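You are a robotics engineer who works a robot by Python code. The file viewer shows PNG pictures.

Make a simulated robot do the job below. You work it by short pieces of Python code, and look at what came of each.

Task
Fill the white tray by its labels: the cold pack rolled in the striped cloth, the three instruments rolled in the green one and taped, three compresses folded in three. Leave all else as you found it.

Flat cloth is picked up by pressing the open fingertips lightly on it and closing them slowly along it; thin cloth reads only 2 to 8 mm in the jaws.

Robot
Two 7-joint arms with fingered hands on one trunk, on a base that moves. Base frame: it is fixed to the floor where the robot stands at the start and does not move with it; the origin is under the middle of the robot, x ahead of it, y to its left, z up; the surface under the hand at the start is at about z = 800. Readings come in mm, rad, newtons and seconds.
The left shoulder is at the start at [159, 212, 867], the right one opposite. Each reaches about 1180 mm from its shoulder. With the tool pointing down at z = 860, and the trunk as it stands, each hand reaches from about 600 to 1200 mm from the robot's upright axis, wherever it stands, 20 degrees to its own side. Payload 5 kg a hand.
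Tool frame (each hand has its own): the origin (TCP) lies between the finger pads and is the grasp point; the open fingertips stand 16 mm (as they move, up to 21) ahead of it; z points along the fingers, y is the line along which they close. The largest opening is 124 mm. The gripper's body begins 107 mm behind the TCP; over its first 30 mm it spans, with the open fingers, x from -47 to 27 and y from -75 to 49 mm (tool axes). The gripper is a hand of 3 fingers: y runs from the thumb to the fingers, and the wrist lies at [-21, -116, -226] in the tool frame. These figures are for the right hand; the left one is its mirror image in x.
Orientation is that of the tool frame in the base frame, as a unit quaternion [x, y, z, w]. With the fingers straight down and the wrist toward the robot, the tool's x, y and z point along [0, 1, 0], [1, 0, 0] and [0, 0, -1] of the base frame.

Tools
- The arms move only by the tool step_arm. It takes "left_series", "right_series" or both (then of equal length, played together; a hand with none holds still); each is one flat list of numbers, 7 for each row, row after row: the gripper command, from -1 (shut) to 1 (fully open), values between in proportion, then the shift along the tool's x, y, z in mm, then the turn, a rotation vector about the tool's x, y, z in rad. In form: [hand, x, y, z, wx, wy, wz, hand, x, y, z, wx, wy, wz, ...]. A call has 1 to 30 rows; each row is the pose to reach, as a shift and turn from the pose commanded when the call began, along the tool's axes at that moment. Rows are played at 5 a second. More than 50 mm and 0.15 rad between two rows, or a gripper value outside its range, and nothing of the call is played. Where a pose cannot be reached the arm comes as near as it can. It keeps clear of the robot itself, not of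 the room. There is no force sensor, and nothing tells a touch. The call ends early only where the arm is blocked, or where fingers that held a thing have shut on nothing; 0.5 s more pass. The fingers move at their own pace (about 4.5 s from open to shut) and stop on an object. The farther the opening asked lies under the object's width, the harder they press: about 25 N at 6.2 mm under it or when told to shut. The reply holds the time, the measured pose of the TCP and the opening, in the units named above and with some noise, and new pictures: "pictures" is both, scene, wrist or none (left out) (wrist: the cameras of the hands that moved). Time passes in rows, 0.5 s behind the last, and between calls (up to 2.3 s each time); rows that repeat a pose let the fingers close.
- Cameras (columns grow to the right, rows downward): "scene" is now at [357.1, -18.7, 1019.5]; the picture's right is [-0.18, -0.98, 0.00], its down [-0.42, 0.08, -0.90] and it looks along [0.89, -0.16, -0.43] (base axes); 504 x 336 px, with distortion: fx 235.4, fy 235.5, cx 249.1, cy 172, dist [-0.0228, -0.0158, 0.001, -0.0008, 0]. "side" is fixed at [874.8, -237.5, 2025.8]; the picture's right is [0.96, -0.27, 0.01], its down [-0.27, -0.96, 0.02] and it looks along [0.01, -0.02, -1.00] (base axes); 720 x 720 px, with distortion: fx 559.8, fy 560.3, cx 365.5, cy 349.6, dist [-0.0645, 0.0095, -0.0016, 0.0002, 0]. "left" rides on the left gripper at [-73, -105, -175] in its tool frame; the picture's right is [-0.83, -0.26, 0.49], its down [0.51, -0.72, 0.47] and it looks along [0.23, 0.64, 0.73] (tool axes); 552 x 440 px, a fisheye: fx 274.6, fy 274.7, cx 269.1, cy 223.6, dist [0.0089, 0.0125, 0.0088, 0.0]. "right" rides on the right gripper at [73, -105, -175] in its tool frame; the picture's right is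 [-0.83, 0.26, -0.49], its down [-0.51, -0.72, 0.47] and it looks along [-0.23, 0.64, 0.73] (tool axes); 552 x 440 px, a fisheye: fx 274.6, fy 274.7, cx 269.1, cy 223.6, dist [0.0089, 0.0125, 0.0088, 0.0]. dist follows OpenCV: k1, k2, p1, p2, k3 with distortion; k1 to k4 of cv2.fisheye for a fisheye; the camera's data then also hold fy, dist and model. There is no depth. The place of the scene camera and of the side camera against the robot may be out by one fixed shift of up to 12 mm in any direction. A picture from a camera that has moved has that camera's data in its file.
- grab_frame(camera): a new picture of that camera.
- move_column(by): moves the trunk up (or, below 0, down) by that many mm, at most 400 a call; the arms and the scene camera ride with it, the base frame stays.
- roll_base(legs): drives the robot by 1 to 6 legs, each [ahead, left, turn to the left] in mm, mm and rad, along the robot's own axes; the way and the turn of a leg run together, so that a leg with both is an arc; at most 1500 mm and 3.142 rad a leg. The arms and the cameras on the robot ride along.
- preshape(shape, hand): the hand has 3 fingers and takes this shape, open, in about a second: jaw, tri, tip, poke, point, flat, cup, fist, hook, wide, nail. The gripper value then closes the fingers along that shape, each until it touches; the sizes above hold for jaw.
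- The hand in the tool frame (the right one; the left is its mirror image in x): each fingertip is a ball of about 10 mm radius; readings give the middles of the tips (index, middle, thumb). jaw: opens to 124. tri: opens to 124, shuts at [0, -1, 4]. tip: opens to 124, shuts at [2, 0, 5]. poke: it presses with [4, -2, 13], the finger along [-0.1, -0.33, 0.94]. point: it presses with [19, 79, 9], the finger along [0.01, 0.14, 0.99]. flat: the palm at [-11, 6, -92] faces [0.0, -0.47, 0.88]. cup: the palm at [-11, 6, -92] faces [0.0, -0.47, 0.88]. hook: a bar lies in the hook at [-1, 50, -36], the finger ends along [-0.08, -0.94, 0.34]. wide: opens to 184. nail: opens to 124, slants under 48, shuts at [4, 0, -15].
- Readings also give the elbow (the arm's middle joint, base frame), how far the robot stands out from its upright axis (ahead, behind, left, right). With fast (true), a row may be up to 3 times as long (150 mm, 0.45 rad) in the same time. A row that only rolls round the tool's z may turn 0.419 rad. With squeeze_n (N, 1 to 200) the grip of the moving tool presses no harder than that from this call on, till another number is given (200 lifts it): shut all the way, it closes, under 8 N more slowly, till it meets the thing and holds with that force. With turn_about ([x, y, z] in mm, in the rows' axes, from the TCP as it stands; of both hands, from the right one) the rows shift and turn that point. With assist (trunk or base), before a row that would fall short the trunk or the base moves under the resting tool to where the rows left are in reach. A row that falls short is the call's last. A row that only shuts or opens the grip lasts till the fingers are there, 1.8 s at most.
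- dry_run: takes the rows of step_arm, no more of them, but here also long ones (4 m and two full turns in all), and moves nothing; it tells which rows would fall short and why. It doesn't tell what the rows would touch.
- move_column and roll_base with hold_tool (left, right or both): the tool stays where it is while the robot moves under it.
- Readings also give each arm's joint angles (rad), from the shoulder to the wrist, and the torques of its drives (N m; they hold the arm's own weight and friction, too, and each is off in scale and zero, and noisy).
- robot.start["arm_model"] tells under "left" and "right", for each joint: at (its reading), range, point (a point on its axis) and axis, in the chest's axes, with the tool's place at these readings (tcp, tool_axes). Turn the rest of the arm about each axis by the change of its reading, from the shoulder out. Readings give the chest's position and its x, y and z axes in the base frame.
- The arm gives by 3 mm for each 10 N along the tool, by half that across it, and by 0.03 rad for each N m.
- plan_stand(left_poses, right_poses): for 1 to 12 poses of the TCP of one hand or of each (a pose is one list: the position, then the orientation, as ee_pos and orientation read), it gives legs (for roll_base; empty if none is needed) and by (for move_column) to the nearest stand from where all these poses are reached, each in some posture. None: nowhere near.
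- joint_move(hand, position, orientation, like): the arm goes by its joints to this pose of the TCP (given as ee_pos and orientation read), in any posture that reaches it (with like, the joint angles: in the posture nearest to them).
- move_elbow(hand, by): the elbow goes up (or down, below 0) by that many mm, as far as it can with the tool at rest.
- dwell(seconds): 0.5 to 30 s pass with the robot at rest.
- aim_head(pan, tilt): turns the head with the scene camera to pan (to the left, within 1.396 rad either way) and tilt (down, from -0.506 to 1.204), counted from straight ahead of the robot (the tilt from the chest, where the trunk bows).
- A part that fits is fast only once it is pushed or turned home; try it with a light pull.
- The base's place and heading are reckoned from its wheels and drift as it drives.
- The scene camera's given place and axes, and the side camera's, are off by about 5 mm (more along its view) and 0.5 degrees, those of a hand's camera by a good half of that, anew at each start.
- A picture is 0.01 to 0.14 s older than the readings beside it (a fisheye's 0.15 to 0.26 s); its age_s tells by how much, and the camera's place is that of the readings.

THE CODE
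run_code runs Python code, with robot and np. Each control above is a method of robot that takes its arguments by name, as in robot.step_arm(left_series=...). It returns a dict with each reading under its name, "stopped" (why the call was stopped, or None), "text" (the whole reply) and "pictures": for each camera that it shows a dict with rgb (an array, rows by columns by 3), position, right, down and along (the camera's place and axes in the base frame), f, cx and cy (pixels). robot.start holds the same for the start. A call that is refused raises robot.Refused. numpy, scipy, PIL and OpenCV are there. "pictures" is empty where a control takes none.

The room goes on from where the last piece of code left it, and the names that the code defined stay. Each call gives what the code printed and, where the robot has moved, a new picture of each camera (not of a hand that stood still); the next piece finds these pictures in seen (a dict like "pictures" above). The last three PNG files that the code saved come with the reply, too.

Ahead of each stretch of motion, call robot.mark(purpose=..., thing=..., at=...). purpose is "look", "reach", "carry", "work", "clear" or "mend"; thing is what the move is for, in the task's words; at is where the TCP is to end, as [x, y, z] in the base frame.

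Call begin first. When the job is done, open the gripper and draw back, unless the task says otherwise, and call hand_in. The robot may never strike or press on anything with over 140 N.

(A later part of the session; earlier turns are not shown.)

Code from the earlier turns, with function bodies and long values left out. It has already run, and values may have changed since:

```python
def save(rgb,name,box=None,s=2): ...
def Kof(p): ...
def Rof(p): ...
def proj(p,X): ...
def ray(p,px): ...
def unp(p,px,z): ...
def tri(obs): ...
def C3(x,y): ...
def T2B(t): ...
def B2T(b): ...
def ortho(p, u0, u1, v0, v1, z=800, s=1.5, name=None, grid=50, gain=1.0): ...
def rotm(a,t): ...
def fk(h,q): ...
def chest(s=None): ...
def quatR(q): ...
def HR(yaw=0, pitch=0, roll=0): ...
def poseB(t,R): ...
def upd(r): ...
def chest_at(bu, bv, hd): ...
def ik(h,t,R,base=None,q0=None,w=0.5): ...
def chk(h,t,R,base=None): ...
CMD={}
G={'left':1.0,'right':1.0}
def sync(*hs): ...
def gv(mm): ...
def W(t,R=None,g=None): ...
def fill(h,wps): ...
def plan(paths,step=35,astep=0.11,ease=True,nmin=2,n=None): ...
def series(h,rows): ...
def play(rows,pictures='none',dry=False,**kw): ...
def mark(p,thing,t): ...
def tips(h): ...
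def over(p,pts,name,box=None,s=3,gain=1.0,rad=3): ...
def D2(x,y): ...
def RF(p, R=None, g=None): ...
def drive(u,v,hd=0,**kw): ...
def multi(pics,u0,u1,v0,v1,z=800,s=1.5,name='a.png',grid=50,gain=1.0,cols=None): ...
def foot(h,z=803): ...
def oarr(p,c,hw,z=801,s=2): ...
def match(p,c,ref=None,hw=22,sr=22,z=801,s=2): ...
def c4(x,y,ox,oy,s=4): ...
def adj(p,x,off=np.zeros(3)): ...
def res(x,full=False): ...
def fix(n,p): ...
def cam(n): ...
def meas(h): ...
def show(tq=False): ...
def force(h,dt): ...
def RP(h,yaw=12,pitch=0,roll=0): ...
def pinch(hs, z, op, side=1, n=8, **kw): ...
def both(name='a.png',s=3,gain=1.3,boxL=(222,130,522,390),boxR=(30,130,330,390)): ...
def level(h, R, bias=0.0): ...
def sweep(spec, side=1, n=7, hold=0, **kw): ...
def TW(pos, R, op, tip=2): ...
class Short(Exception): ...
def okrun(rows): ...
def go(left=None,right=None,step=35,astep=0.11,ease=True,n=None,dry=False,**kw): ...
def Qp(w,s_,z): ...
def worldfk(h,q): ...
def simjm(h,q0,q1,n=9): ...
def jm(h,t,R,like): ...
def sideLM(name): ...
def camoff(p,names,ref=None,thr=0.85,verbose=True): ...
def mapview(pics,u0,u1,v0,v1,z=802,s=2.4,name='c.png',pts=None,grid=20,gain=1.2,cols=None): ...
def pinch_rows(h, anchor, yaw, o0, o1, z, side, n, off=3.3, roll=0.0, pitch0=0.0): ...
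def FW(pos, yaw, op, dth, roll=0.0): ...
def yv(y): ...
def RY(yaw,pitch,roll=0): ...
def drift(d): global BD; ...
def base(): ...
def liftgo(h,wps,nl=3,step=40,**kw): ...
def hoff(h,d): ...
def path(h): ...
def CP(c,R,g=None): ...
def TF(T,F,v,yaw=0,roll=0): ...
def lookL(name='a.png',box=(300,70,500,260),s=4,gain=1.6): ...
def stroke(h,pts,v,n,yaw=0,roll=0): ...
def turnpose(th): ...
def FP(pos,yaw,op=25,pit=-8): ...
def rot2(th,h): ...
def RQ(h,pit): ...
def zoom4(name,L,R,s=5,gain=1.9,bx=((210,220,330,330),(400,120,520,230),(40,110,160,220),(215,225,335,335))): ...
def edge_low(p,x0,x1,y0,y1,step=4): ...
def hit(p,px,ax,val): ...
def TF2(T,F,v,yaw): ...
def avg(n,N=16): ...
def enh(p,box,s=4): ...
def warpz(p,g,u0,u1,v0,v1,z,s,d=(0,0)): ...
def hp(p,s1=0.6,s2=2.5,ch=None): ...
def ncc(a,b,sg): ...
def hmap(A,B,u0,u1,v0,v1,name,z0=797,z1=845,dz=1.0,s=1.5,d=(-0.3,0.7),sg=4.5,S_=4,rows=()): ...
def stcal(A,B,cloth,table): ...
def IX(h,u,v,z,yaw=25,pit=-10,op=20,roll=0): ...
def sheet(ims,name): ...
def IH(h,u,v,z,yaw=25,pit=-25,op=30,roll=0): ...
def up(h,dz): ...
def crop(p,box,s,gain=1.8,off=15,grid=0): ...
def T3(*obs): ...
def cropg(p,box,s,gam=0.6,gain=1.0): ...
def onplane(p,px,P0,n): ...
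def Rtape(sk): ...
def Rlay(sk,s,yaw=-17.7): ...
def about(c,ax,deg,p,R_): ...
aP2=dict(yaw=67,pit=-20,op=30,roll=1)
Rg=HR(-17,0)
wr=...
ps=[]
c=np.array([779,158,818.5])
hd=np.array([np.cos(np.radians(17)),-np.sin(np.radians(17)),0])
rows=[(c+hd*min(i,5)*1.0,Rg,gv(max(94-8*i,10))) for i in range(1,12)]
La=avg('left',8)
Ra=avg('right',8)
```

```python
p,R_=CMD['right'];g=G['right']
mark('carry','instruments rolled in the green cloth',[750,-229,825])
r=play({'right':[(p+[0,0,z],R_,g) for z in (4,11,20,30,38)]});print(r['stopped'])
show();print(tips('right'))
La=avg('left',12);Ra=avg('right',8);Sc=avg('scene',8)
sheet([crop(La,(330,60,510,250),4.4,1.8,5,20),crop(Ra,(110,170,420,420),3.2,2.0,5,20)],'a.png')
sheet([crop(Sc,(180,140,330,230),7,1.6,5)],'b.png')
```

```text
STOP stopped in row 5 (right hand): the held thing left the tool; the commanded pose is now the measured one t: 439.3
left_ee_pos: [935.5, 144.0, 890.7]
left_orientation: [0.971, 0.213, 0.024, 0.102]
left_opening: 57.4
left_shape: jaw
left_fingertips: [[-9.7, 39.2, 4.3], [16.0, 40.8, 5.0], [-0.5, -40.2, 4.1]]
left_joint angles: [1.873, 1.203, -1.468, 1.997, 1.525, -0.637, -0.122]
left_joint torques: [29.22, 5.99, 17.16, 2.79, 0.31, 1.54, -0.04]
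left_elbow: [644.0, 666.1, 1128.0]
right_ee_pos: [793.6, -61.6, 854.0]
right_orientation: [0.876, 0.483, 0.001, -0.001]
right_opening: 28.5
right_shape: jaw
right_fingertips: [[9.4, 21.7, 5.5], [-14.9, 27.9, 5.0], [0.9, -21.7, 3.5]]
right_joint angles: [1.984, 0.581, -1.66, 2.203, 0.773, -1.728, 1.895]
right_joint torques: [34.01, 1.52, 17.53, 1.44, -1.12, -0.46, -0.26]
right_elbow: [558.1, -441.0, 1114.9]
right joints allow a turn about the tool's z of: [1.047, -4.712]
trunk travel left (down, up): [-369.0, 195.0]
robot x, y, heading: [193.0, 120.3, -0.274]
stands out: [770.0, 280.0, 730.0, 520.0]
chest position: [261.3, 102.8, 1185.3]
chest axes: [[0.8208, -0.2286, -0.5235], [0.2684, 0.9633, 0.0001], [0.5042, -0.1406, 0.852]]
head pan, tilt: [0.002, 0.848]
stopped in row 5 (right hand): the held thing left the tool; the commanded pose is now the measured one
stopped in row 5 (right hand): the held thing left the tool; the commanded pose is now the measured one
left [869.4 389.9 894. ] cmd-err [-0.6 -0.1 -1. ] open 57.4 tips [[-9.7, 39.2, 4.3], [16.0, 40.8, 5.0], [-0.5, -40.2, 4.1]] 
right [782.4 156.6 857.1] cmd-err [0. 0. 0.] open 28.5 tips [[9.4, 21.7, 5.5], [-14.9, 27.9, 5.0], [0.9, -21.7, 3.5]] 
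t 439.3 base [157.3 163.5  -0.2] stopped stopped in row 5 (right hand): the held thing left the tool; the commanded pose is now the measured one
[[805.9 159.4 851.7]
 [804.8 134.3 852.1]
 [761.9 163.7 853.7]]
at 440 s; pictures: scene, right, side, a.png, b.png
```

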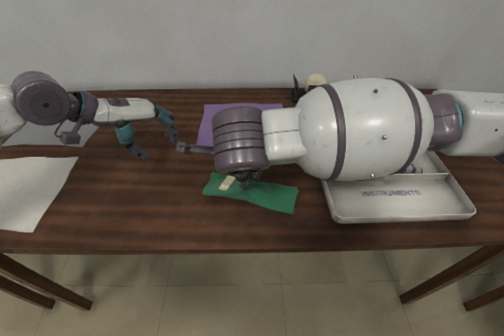

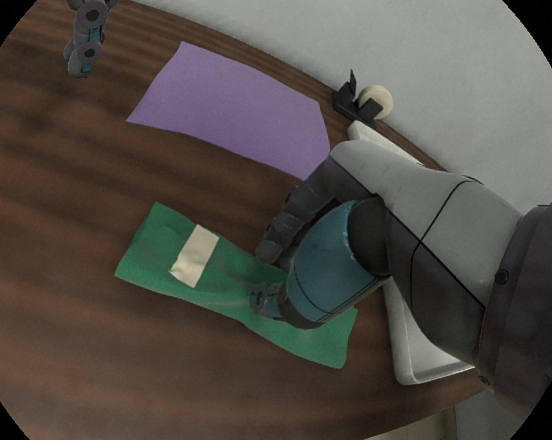

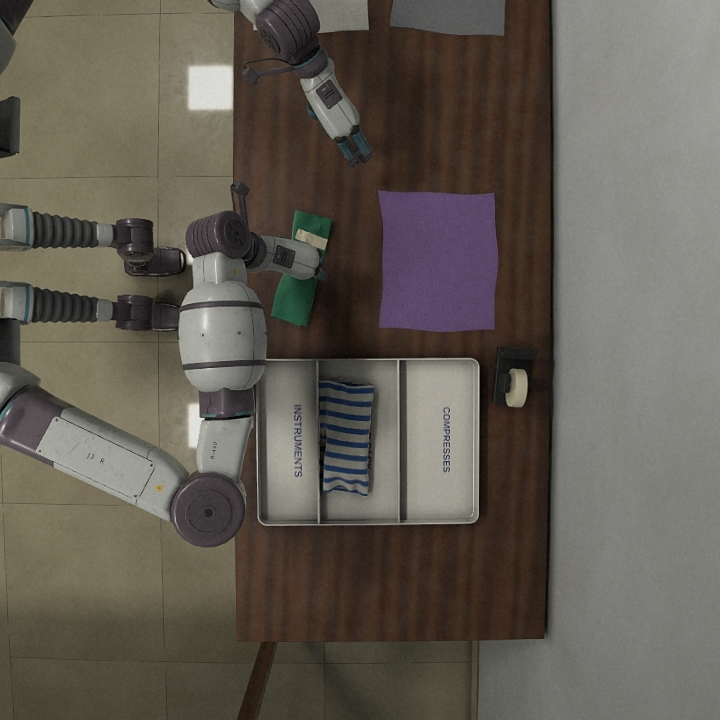

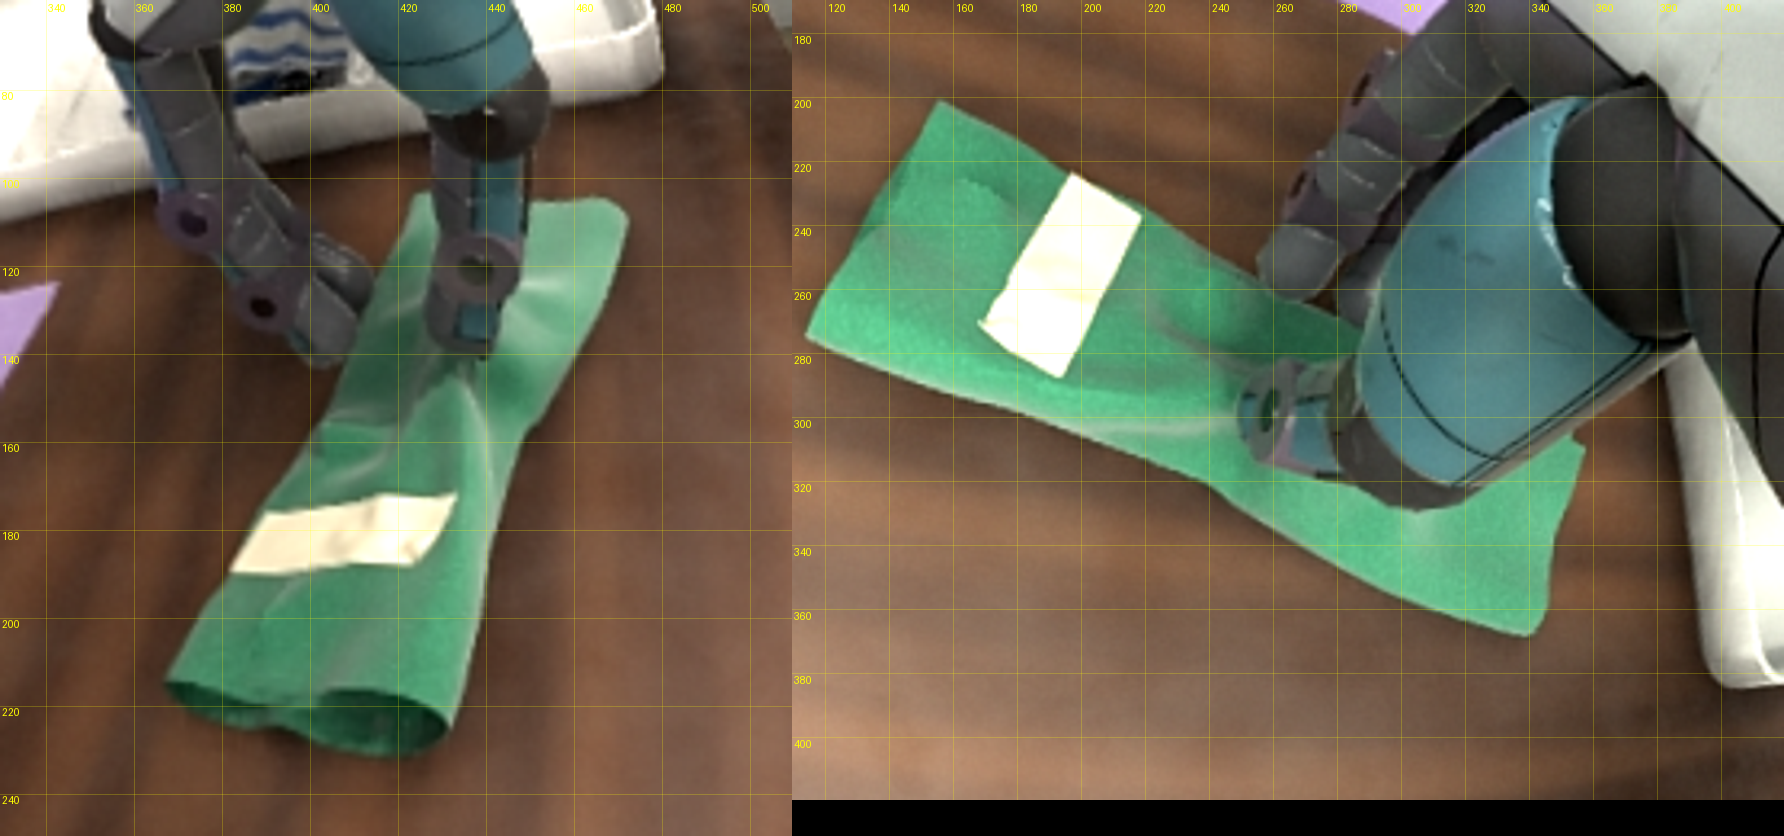

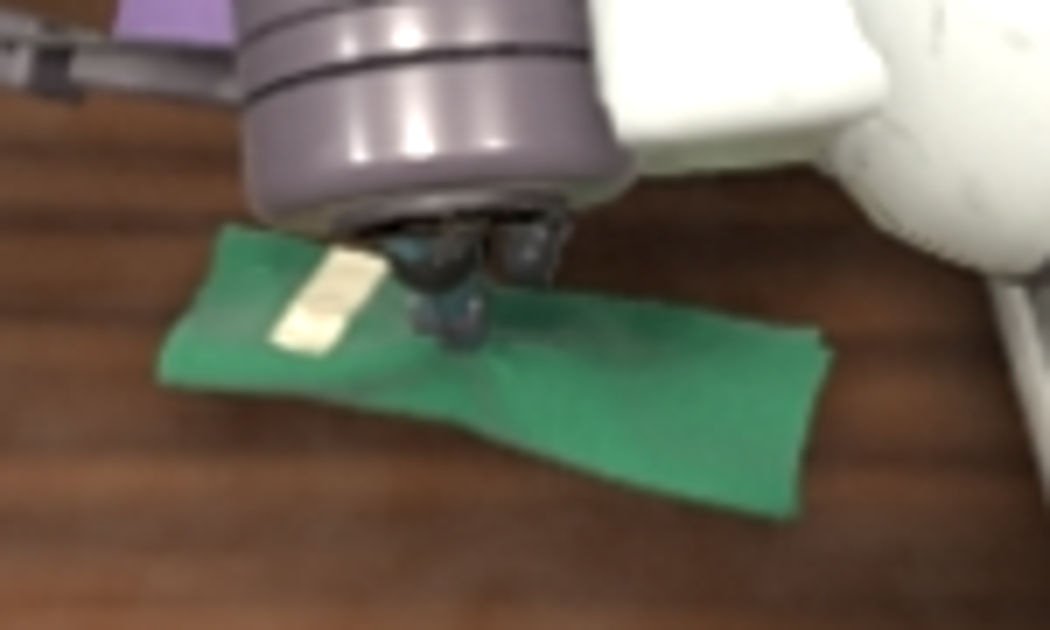

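```python
p,R_=CMD['right']
wr=[W(p+[0,0,14],Rg,gv(50)),W([765,100,880],Rg,gv(80)),W([755,61,868],Rg,gv(102))]
wl=[W([850,345,895],HR(-40,8),gv(75)),W([820,285,888],HR(-24,2),gv(92)),W([806,252,868],Rg,gv(104))]
go(left=wl,right=wr,dry=True)
mark('mend','instruments rolled in the green cloth',[755,61,818])
go(left=wl,right=wr,n=12,squeeze_n=20)
show()
La=avg('left',20);Ra=avg('right',20);Sd=avg('side',6)
ps=[]
for q in (La,Ra):
    A=dict(q);A['rgb']=np.clip((q['rgb']-10)*1.9,0,255).astype(np.uint8);ps.append(A)
mapview(ps,690,880,0,300,z=810,s=2.7,name='a.png',gain=1.0,cols=2,grid=20)
d=stcal(La,Ra,(755,800,110,190),(650,700,110,220))
Z,Q=hmap(La,Ra,700,860,20,285,'c.png',z0=792,z1=840,dz=0.5,sg=3.5,d=d,rows=())
```

```text
dry 8 every row is in reach
left [805.8 252.4 867.4] cmd-err [-0.2  0.4 -0.6] open 104.5 tips [[-8.8, 62.7, 4.4], [14.9, 60.2, 5.4], [0.7, -63.5, 4.2]] 
right [755.3  61.  867.7] cmd-err [ 0.3 -0.  -0.3] open 73.0 tips [[8.5, 48.2, 5.1], [-16.0, 48.2, 4.7], [-1.3, -48.9, 4.0]] 
t 442.6 base [157.3 163.5  -0.2] stopped None
du (np.float32(0.73339057), np.float64(2.0)) dv (np.float32(0.85935354), np.float64(1.25))
u   705 710 715 720 725 730 735 740 745 750 755 760 765 770 775 780 785 790 795 800 805 810 815 820 825 830 835 840 845 850 855
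at 443 s; pictures: scene, right, left, side, a.png, c.png
```

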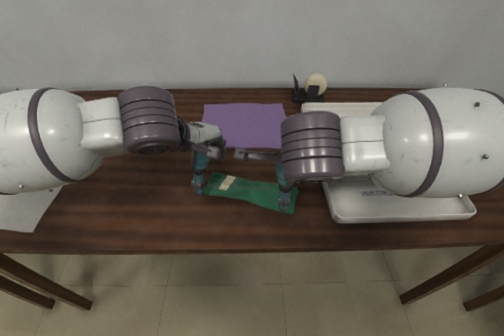

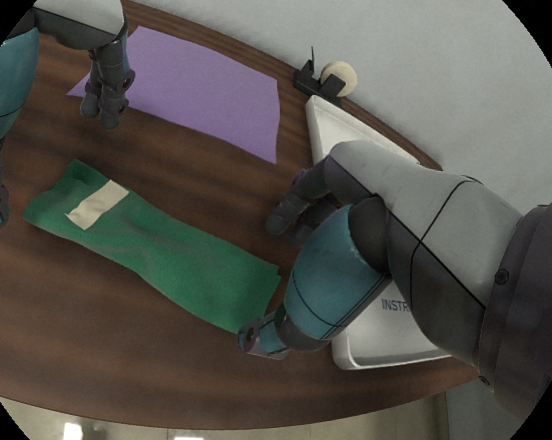

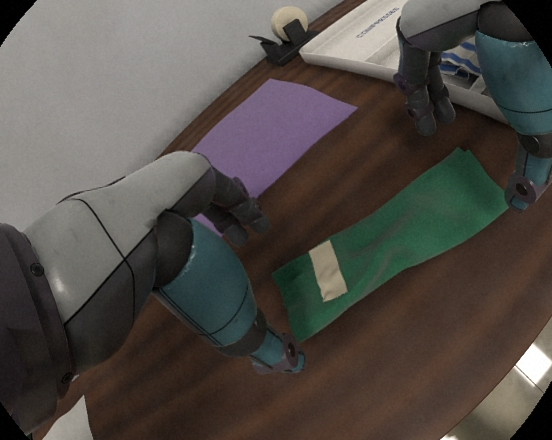

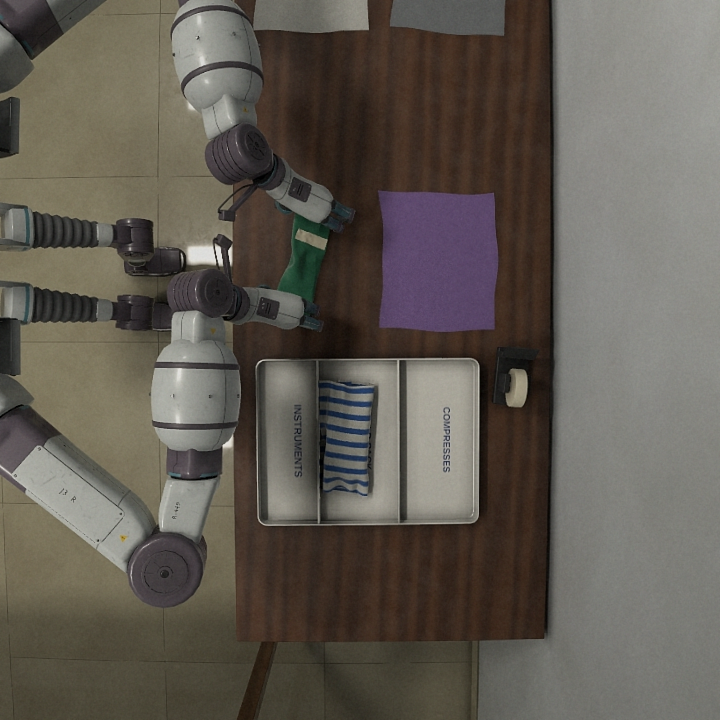

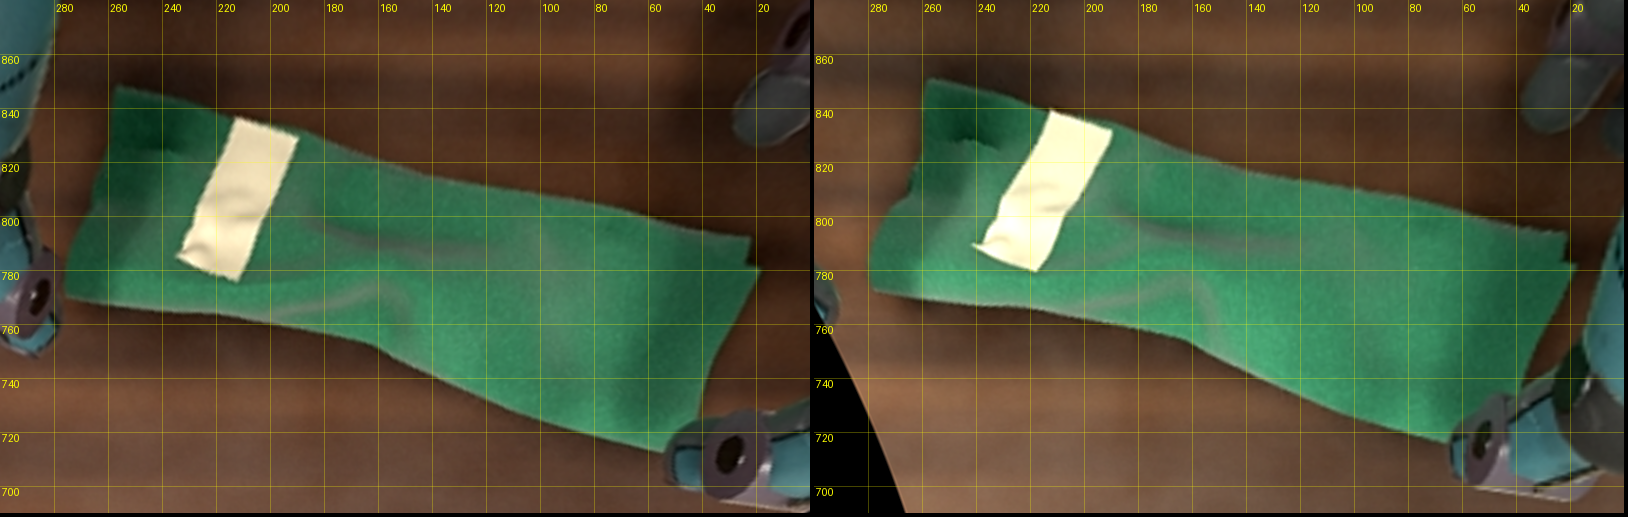

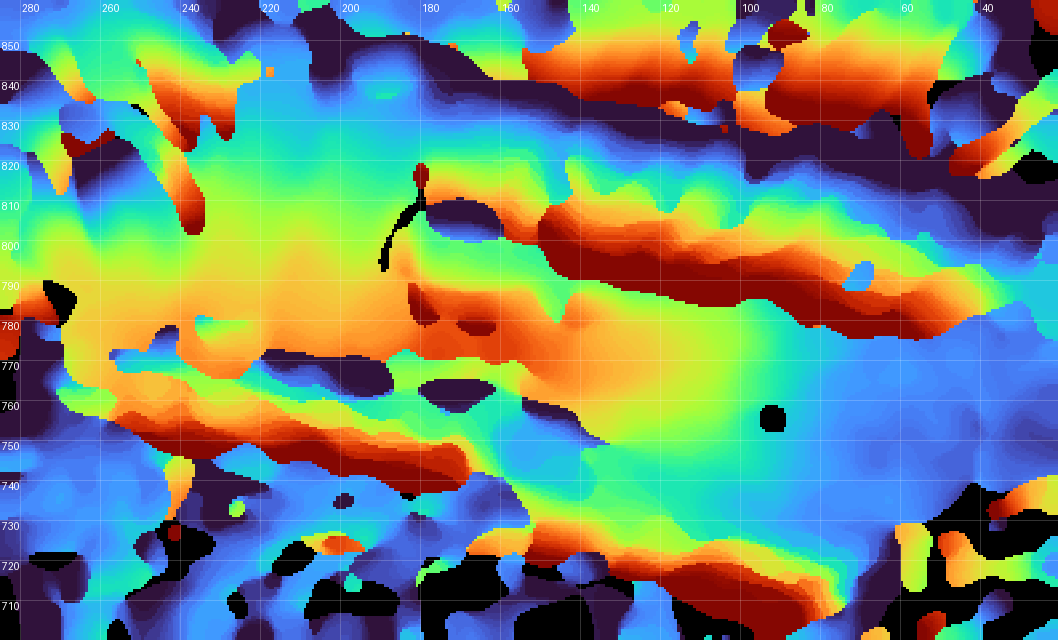

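```python
cl=np.array([806.,251,817.5]);cr=np.array([756.,60,820.3])
mark('reach','instruments rolled in the green cloth',cr)
go(left=[W(cl+[0,0,22],Rg,gv(102)),W(cl,Rg,gv(98))],right=[W(cr+[0,0,30],Rg,gv(102)),W(cr,Rg,gv(100))],n=7)
show();print(tips('left'),tips('right'))
ops=[88,76,64,52,40,28,16,4,0,0,0]
r=play({'left':[(cl,Rg,gv(o)) for o in ops],'right':[(cr,Rg,gv(o)) for o in ops]},squeeze_n=20)
show();print(tips('left'),tips('right'))
La=avg('left',6);Ra=avg('right',6)
sheet([crop(La,(220,100,520,380),2.8,1.9,5),crop(Ra,(30,100,330,380),2.8,2.0,5)],'a.png')
```

```text
left [806.3 250.8 817.6] cmd-err [ 0.3 -0.2  0.1] open 95.4 tips [[-8.0, 58.3, 4.7], [16.1, 58.3, 4.1], [-0.5, -59.0, 3.2]] 
right [755.5  60.1 820.8] cmd-err [-0.5  0.1  0.5] open 99.6 tips [[9.1, 59.3, 4.8], [-16.1, 59.9, 4.5], [-0.8, -61.3, 3.3]] 
t 444.8 base [157.3 163.5  -0.2] stopped None
[[859.8 226.3 813.3]
 [866.8 249.4 814. ]
 [749.7 267.3 814. ]] [[814.9  51.7 816.1]
 [808.2  27.4 816.5]
 [696.6  77.  817.4]]
left [806.3 251.1 817.7] cmd-err [0.3 0.1 0.2] open 8.4 tips [[-8.4, 12.7, 3.9], [15.7, 5.7, 2.3], [-1.3, -6.3, 0.4]] 
right [755.7  60.3 821.4] cmd-err [-0.3  0.3  1.1] open 11.8 tips [[7.7, 11.8, 3.6], [-16.4, 14.4, 3.7], [0.4, -9.0, 1.3]] 
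t 450.7 base [157.4 163.5  -0.2] stopped None
[[816.  239.4 813.8]
 [816.3 264.4 815.5]
 [799.9 251.7 817.3]] [[769.2  64.2 817.9]
 [764.7  40.4 817.8]
 [747.2  63.2 820.1]]
at 451 s; pictures: scene, right, left, side, a.png
```

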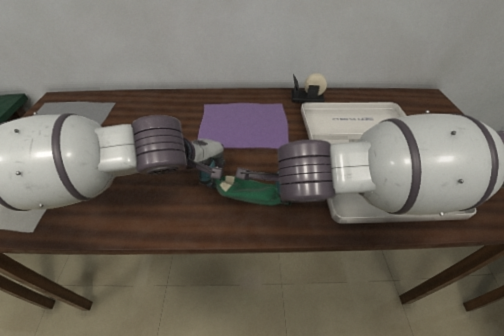

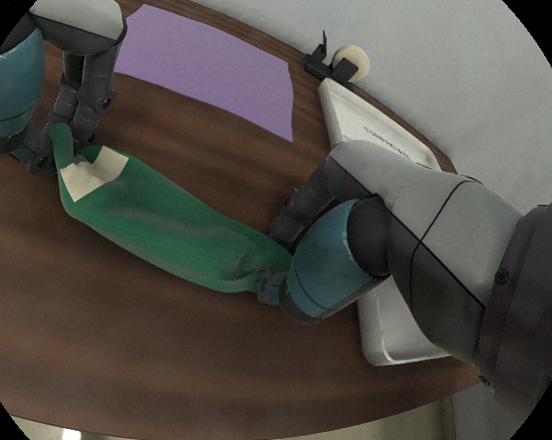

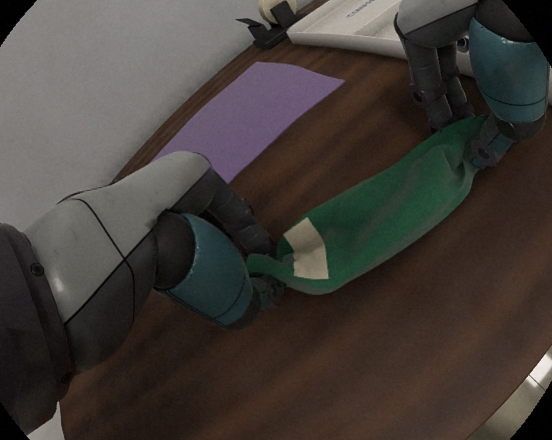

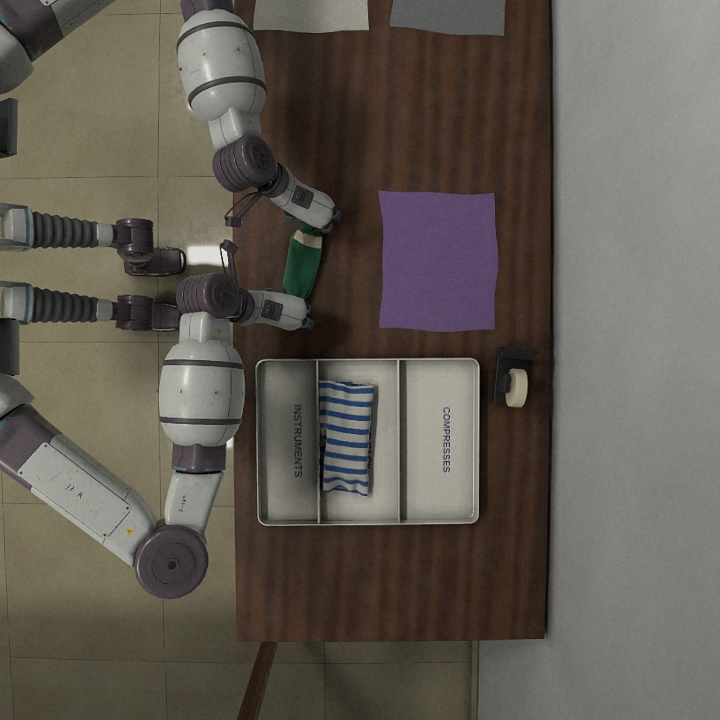

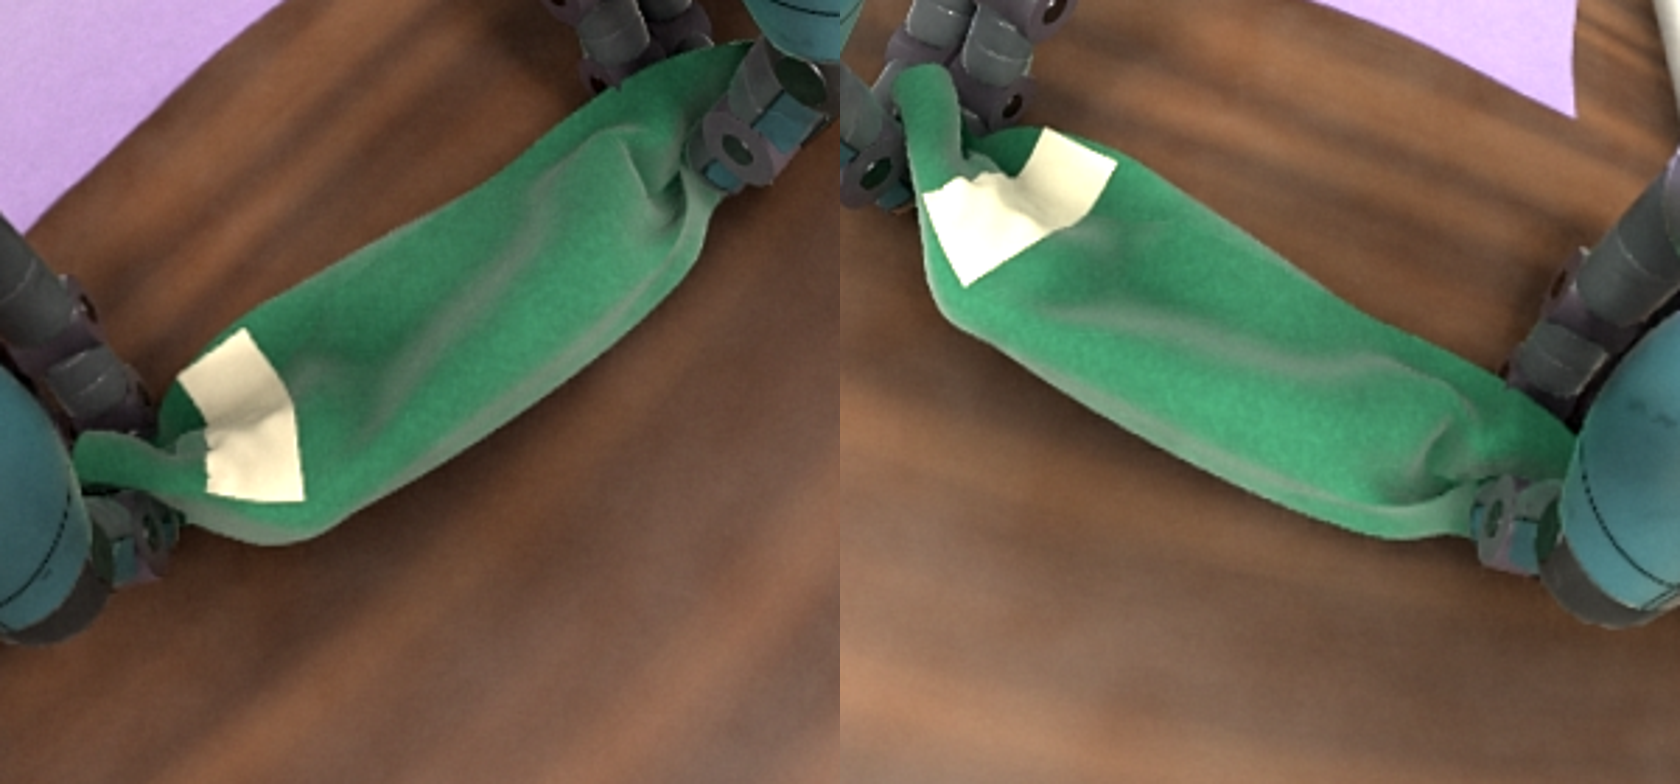

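```python
ax=(cl-cr)*[1,1,0];ax/=np.linalg.norm(ax)
mark('carry','instruments rolled in the green cloth',[752,-325,825])
zs=(4,11,21,33,45,54)
r=play({'left':[(cl+[0,0,z]-ax*min(z/20,1)*2.5,Rg,-1.0) for z in zs],'right':[(cr+[0,0,z]+ax*min(z/20,1)*2.5,Rg,-1.0) for z in zs]});print(r['stopped'])
show()
La=avg('left',6);Ra=avg('right',6);Sc=avg('scene',6)
sheet([crop(La,(220,100,520,380),2.8,1.9,5),crop(Ra,(30,100,330,380),2.8,2.0,5)],'a.png')
def carry2(c0,c1,yaw,zs,fs,Rs=None):
    pass
c0=(CMD['left'][0]+CMD['right'][0])/2;oL=CMD['left'][0]-c0
def both_at(c,dy,pit=0):
    M=rotm([0,0,1],np.radians(dy));Rr_=M@HR(-17,pit);return W(c+M@oL,Rr_,-1.0),W(c-M@oL,Rr_,-1.0)
print(np.degrees(np.arctan2(ax[0],ax[1])))
ws=[both_at(np.array(c,float),dy) for c,dy in(([775,60,885],3),([757,-120,890],10),([750,-222,875],14.5),([750,-222,826],14.5))]
go(left=[w[0] for w in ws],right=[w[1] for w in ws],dry=True)
```

```text
None
left [805.4 249.1 870.3] cmd-err [ 0.   0.5 -1.2] open 3.4 tips [[-8.1, 13.7, 4.9], [15.3, 3.2, 1.9], [-0.2, -5.1, 1.0]] 
right [756.5  62.7 874.4] cmd-err [-0.2  0.3  0.1] open 8.0 tips [[8.7, 11.6, 3.7], [-15.3, 12.8, 4.3], [2.0, -9.3, 2.1]] 
t 452.4 base [157.3 163.5  -0.2] stopped None
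14.66970907547461
dry 14 every row is in reach
at 452 s; pictures: scene, right, left, side, a.png
```

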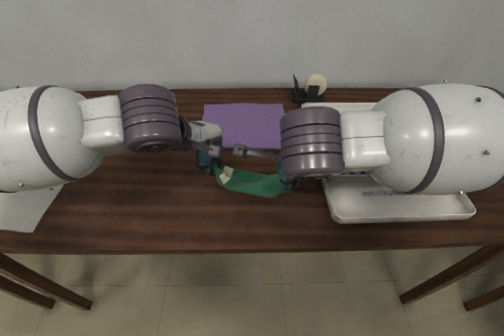

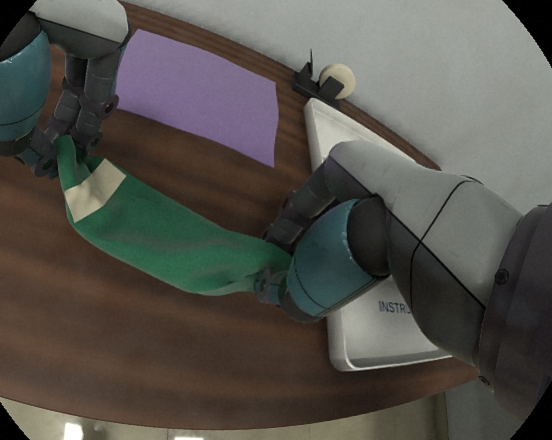

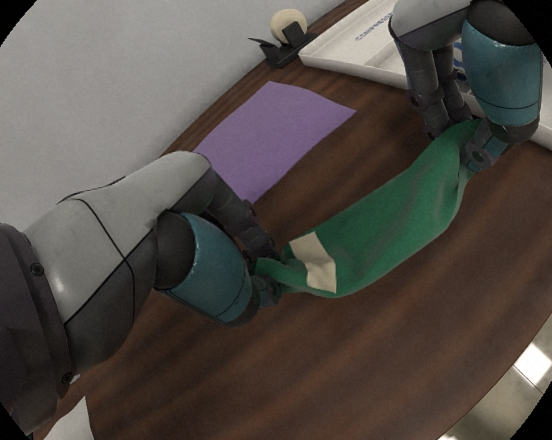

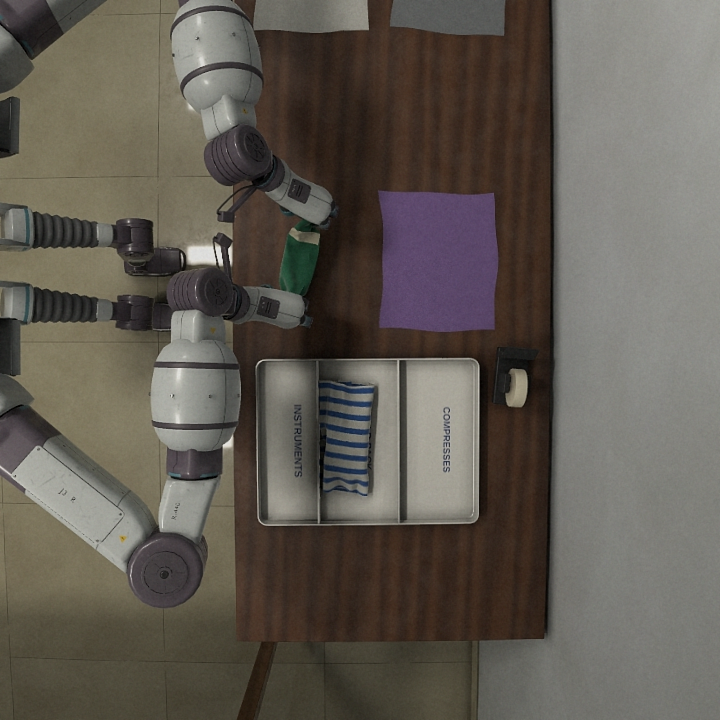

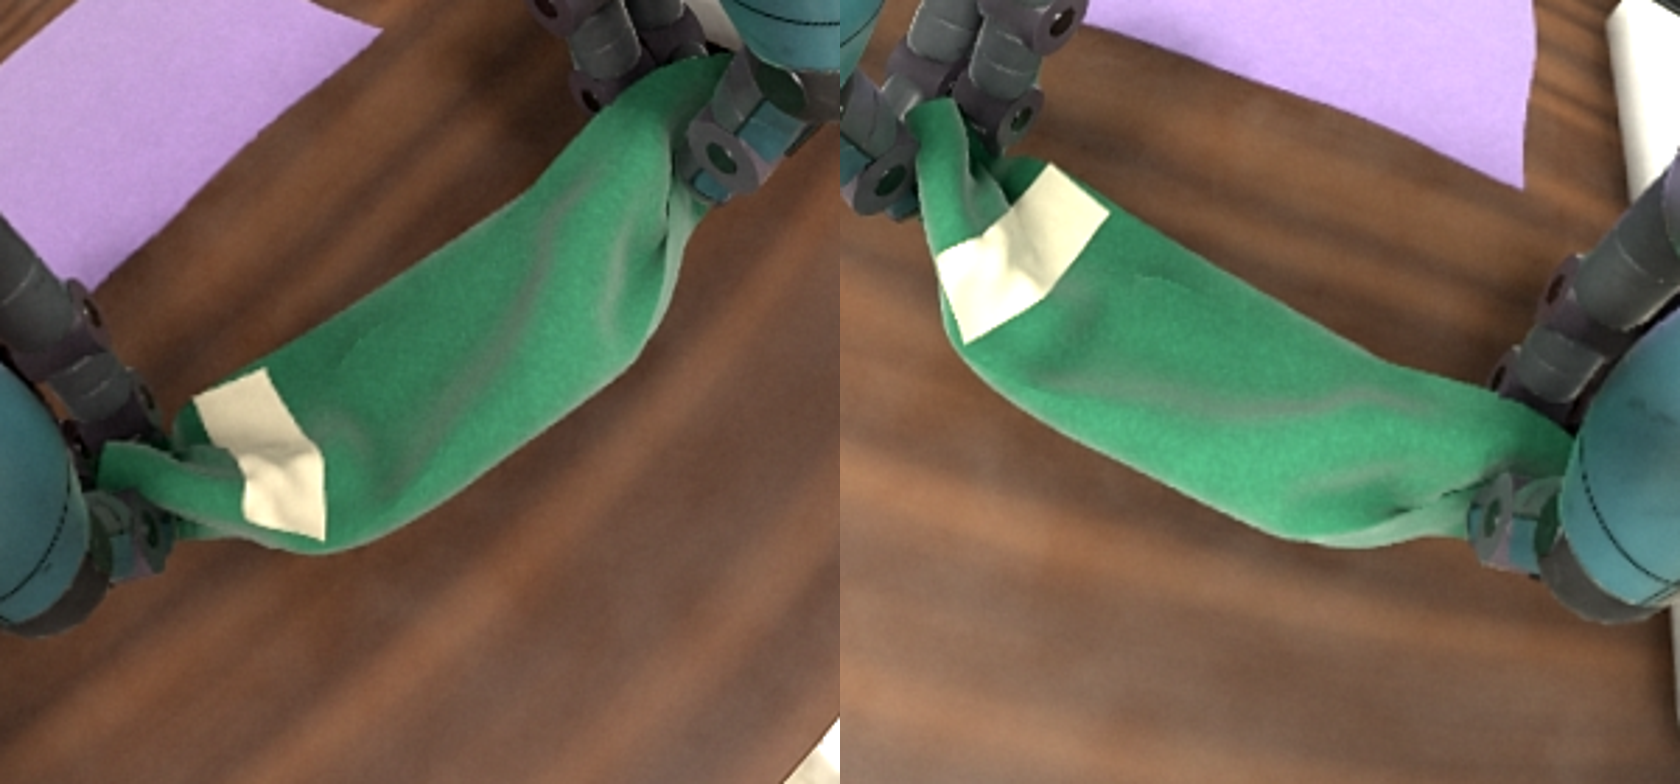

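```python
print(T3((La,(220+325/2.8,100+539/2.8)),(Ra,(30+(966-840)/2.8,100+343/2.8))),T3((La,(220+264/2.8,100+369/2.8)),(Ra,(30+(1109-840)/2.8,100+212/2.8))))
print(T3((La,(220+636/2.8,100+360/2.8)),(Ra,(30+(1280-840)/2.8,100+534/2.8))),T3((La,(220+531/2.8,100+189/2.8)),(Ra,(30+(1385-840)/2.8,100+361/2.8))))
Sc=avg('scene',10)
sheet([crop(Sc,(190,130,310,215),9,1.7,5,10)],'b.png')
print([hit(Sc,px,0,u).round(1).tolist() for px,u in(((232,190),770),((270,196),735))])
```

```text
(array([759.2, 214.5, 870.1]), [[-0.6, -0.9], [-0.4, 1.0]]) (array([820.2, 193.6, 854.9]), [[-0.7, -1.0], [-0.5, 1.1]])
(array([735. , 125.2, 859.4]), [[-0.8, -1.0], [-0.4, 1.2]]) (array([785.8, 105.5, 872.5]), [[-0.8, -1.0], [-0.5, 1.2]])
[[770.0, 191.6, 825.0], [735.0, 98.2, 846.1]]
at 452 s; pictures: b.png
```

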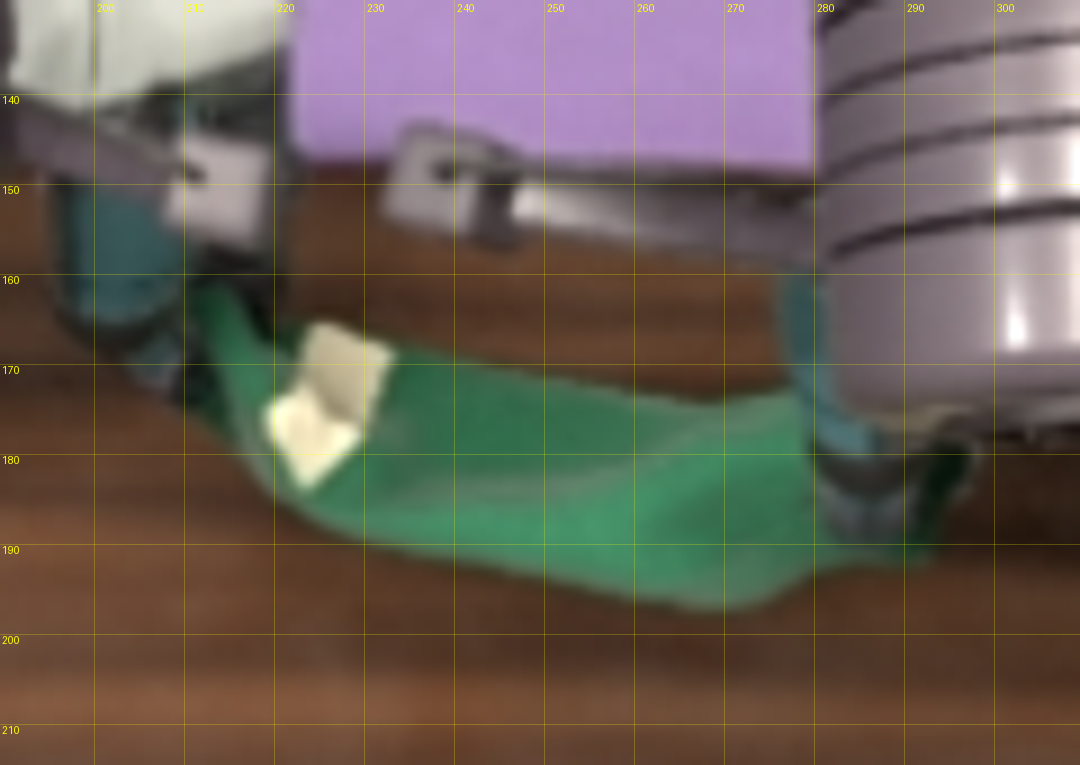

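```python
ws=[both_at(np.array(c,float),dy) for c,dy in(([778,90,886],2),([760,-110,890],10),([753,-214,876],14.3),([753,-222,845],14.6),([753,-222,826],14.6))]
mark('carry','instruments rolled in the green cloth',ws[-1][1][0])
r=go(left=[w[0] for w in ws],right=[w[1] for w in ws],step=26)
show();print(tips('left'),tips('right'))
La=avg('left',6);Ra=avg('right',6)
sheet([crop(La,(200,80,540,400),2.5,1.5,5),crop(Ra,(10,80,350,400),2.5,1.5,5)],'a.png')
```

```text
left [ 754.2 -126.5  823.1] cmd-err [ 1.1 -0.7 -1.5] open 2.7 tips [[-8.1, 13.7, 4.9], [15.2, 3.5, 0.7], [-0.2, -5.1, 1.0]] 
right [ 751.9 -318.3  828.7] cmd-err [-1.  -0.1  1.3] open 8.0 tips [[8.7, 11.6, 3.7], [-15.3, 12.8, 4.3], [2.0, -9.3, 2.1]] 
t 456.6 base [157.3 163.5  -0.2] stopped None
[[ 767.5 -135.2  818.3]
 [ 758.3 -111.4  822.4]
 [ 749.1 -126.5  822.1]] [[ 763.9 -310.2  825. ]
 [ 764.  -334.2  824.5]
 [ 742.7 -315.9  826.6]]
at 457 s; pictures: scene, right, left, side, a.png
```

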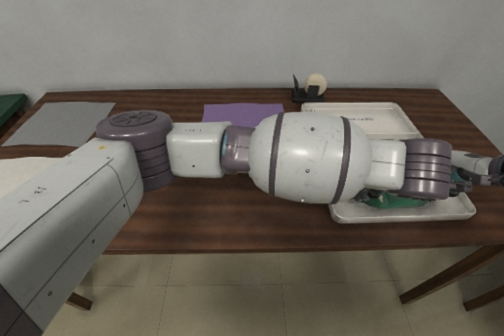

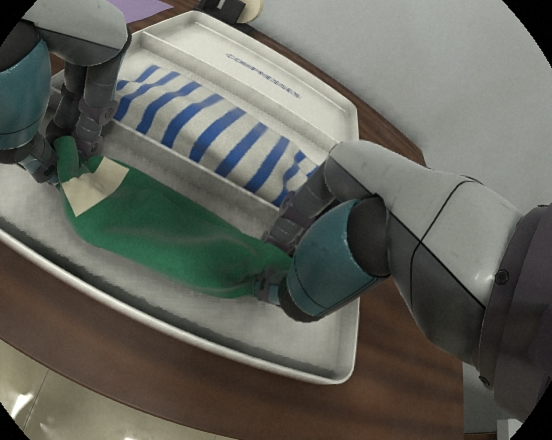

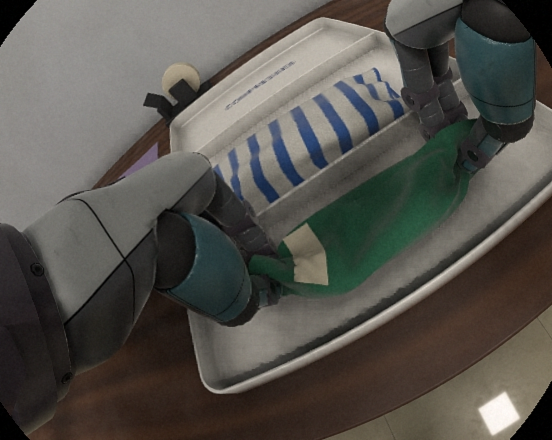

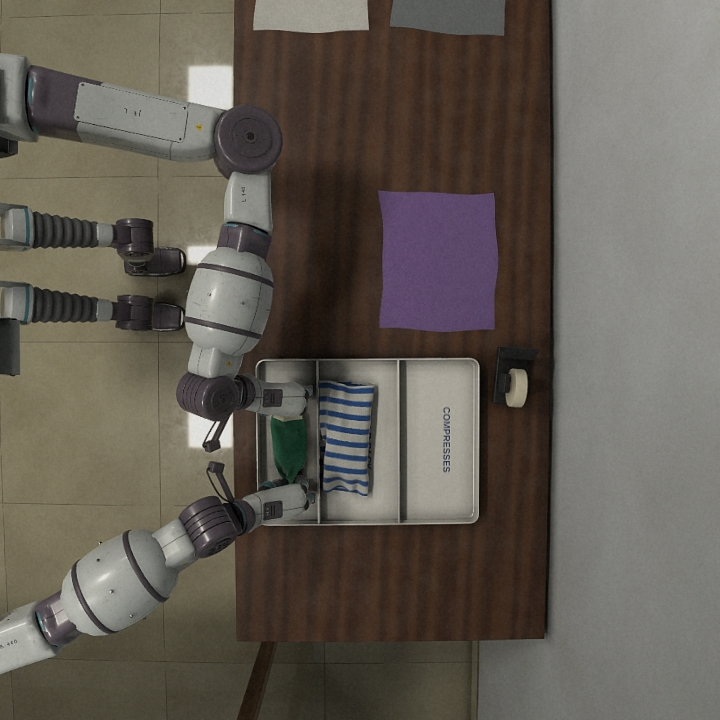

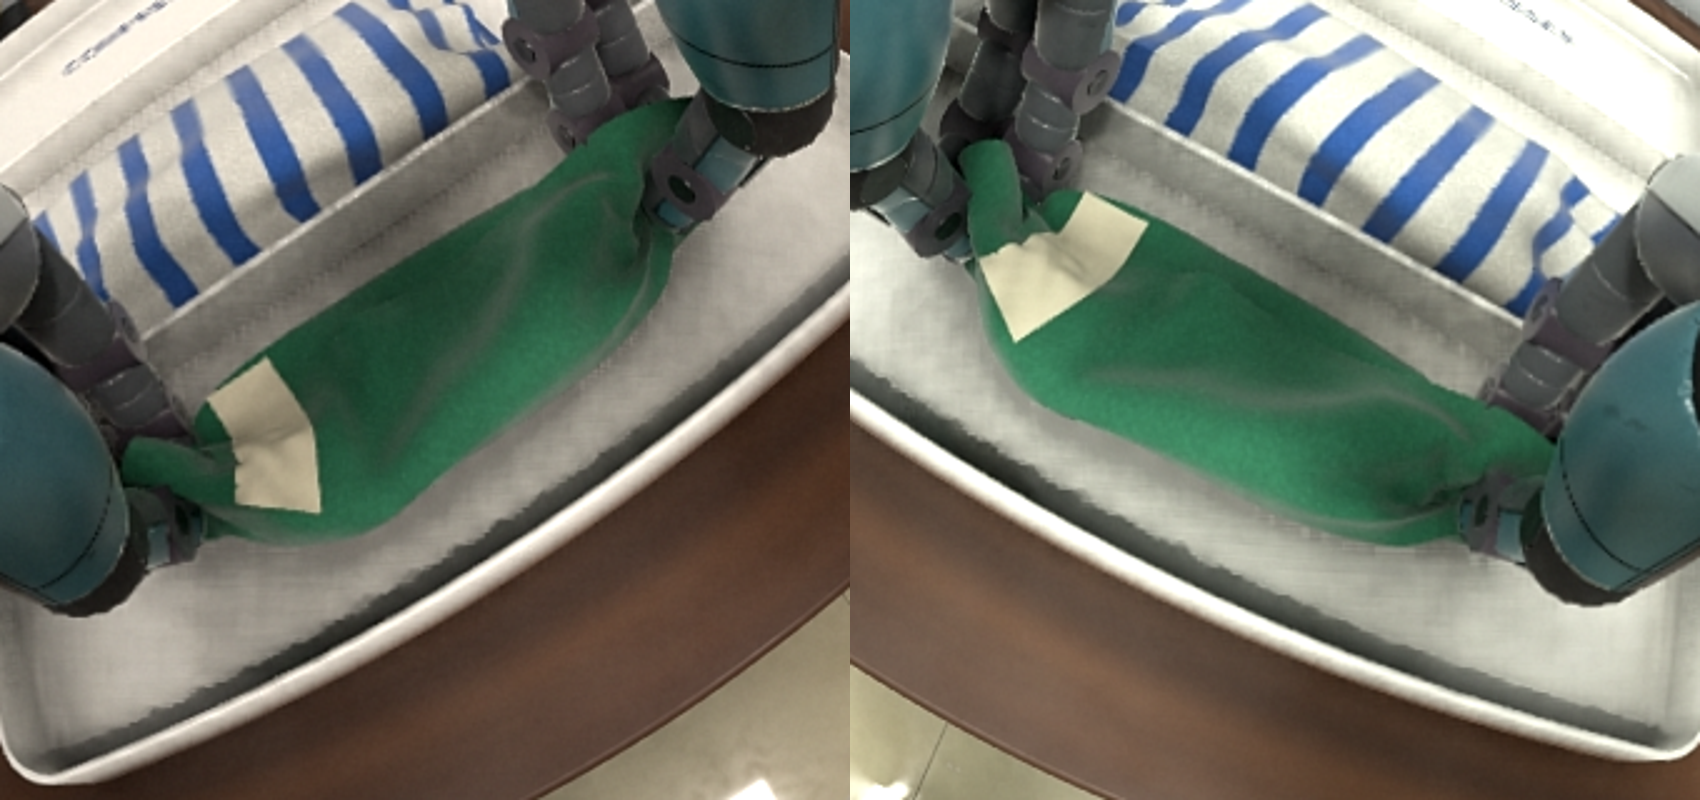

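```python
pl,Rl_=CMD['left'];pr,Rr_=CMD['right']
mark('clear','instruments rolled in the green cloth',pr+[0,-20,75])
seq=[(0,0,16),(0,0,30),(0,0,40),(2,1,42),(8,6,42),(15,18,42),(20,40,46),(22,65,50),(22,78,54)]
r=play({'left':[(pl+[0,s_,z],Rl_,gv(o)) for s_,z,o in seq],'right':[(pr+[0,-s_,z],Rr_,gv(o)) for s_,z,o in seq]});print(r['stopped'])
show()
La=avg('left',16);Ra=avg('right',16)
sheet([crop(La,(240,110,520,390),3,1.7,5),crop(Ra,(30,110,310,390),3,1.7,5)],'a.png')
ps=[]
for q in (La,Ra):
    A=dict(q);A['rgb']=np.clip((q['rgb']-10)*1.7,0,255).astype(np.uint8);ps.append(A)
mapview(ps,670,840,-380,-80,z=816,s=2.7,name='c.png',gain=1.0,cols=2,grid=20)
```

```text
None
left [ 754.2 -104.   901.4] cmd-err [ 1.1 -0.2 -1.2] open 52.8 tips [[-8.7, 35.9, 5.3], [15.1, 37.9, 4.8], [0.5, -37.1, 2.9]] 
right [ 752.3 -340.   906.2] cmd-err [-0.6  0.2  0.8] open 50.5 tips [[9.7, 35.9, 5.7], [-16.0, 35.7, 4.9], [0.7, -36.6, 3.9]] 
t 460.9 base [157.3 163.5  -0.2] stopped None
at 461 s; pictures: scene, right, left, side, a.png, c.png
```

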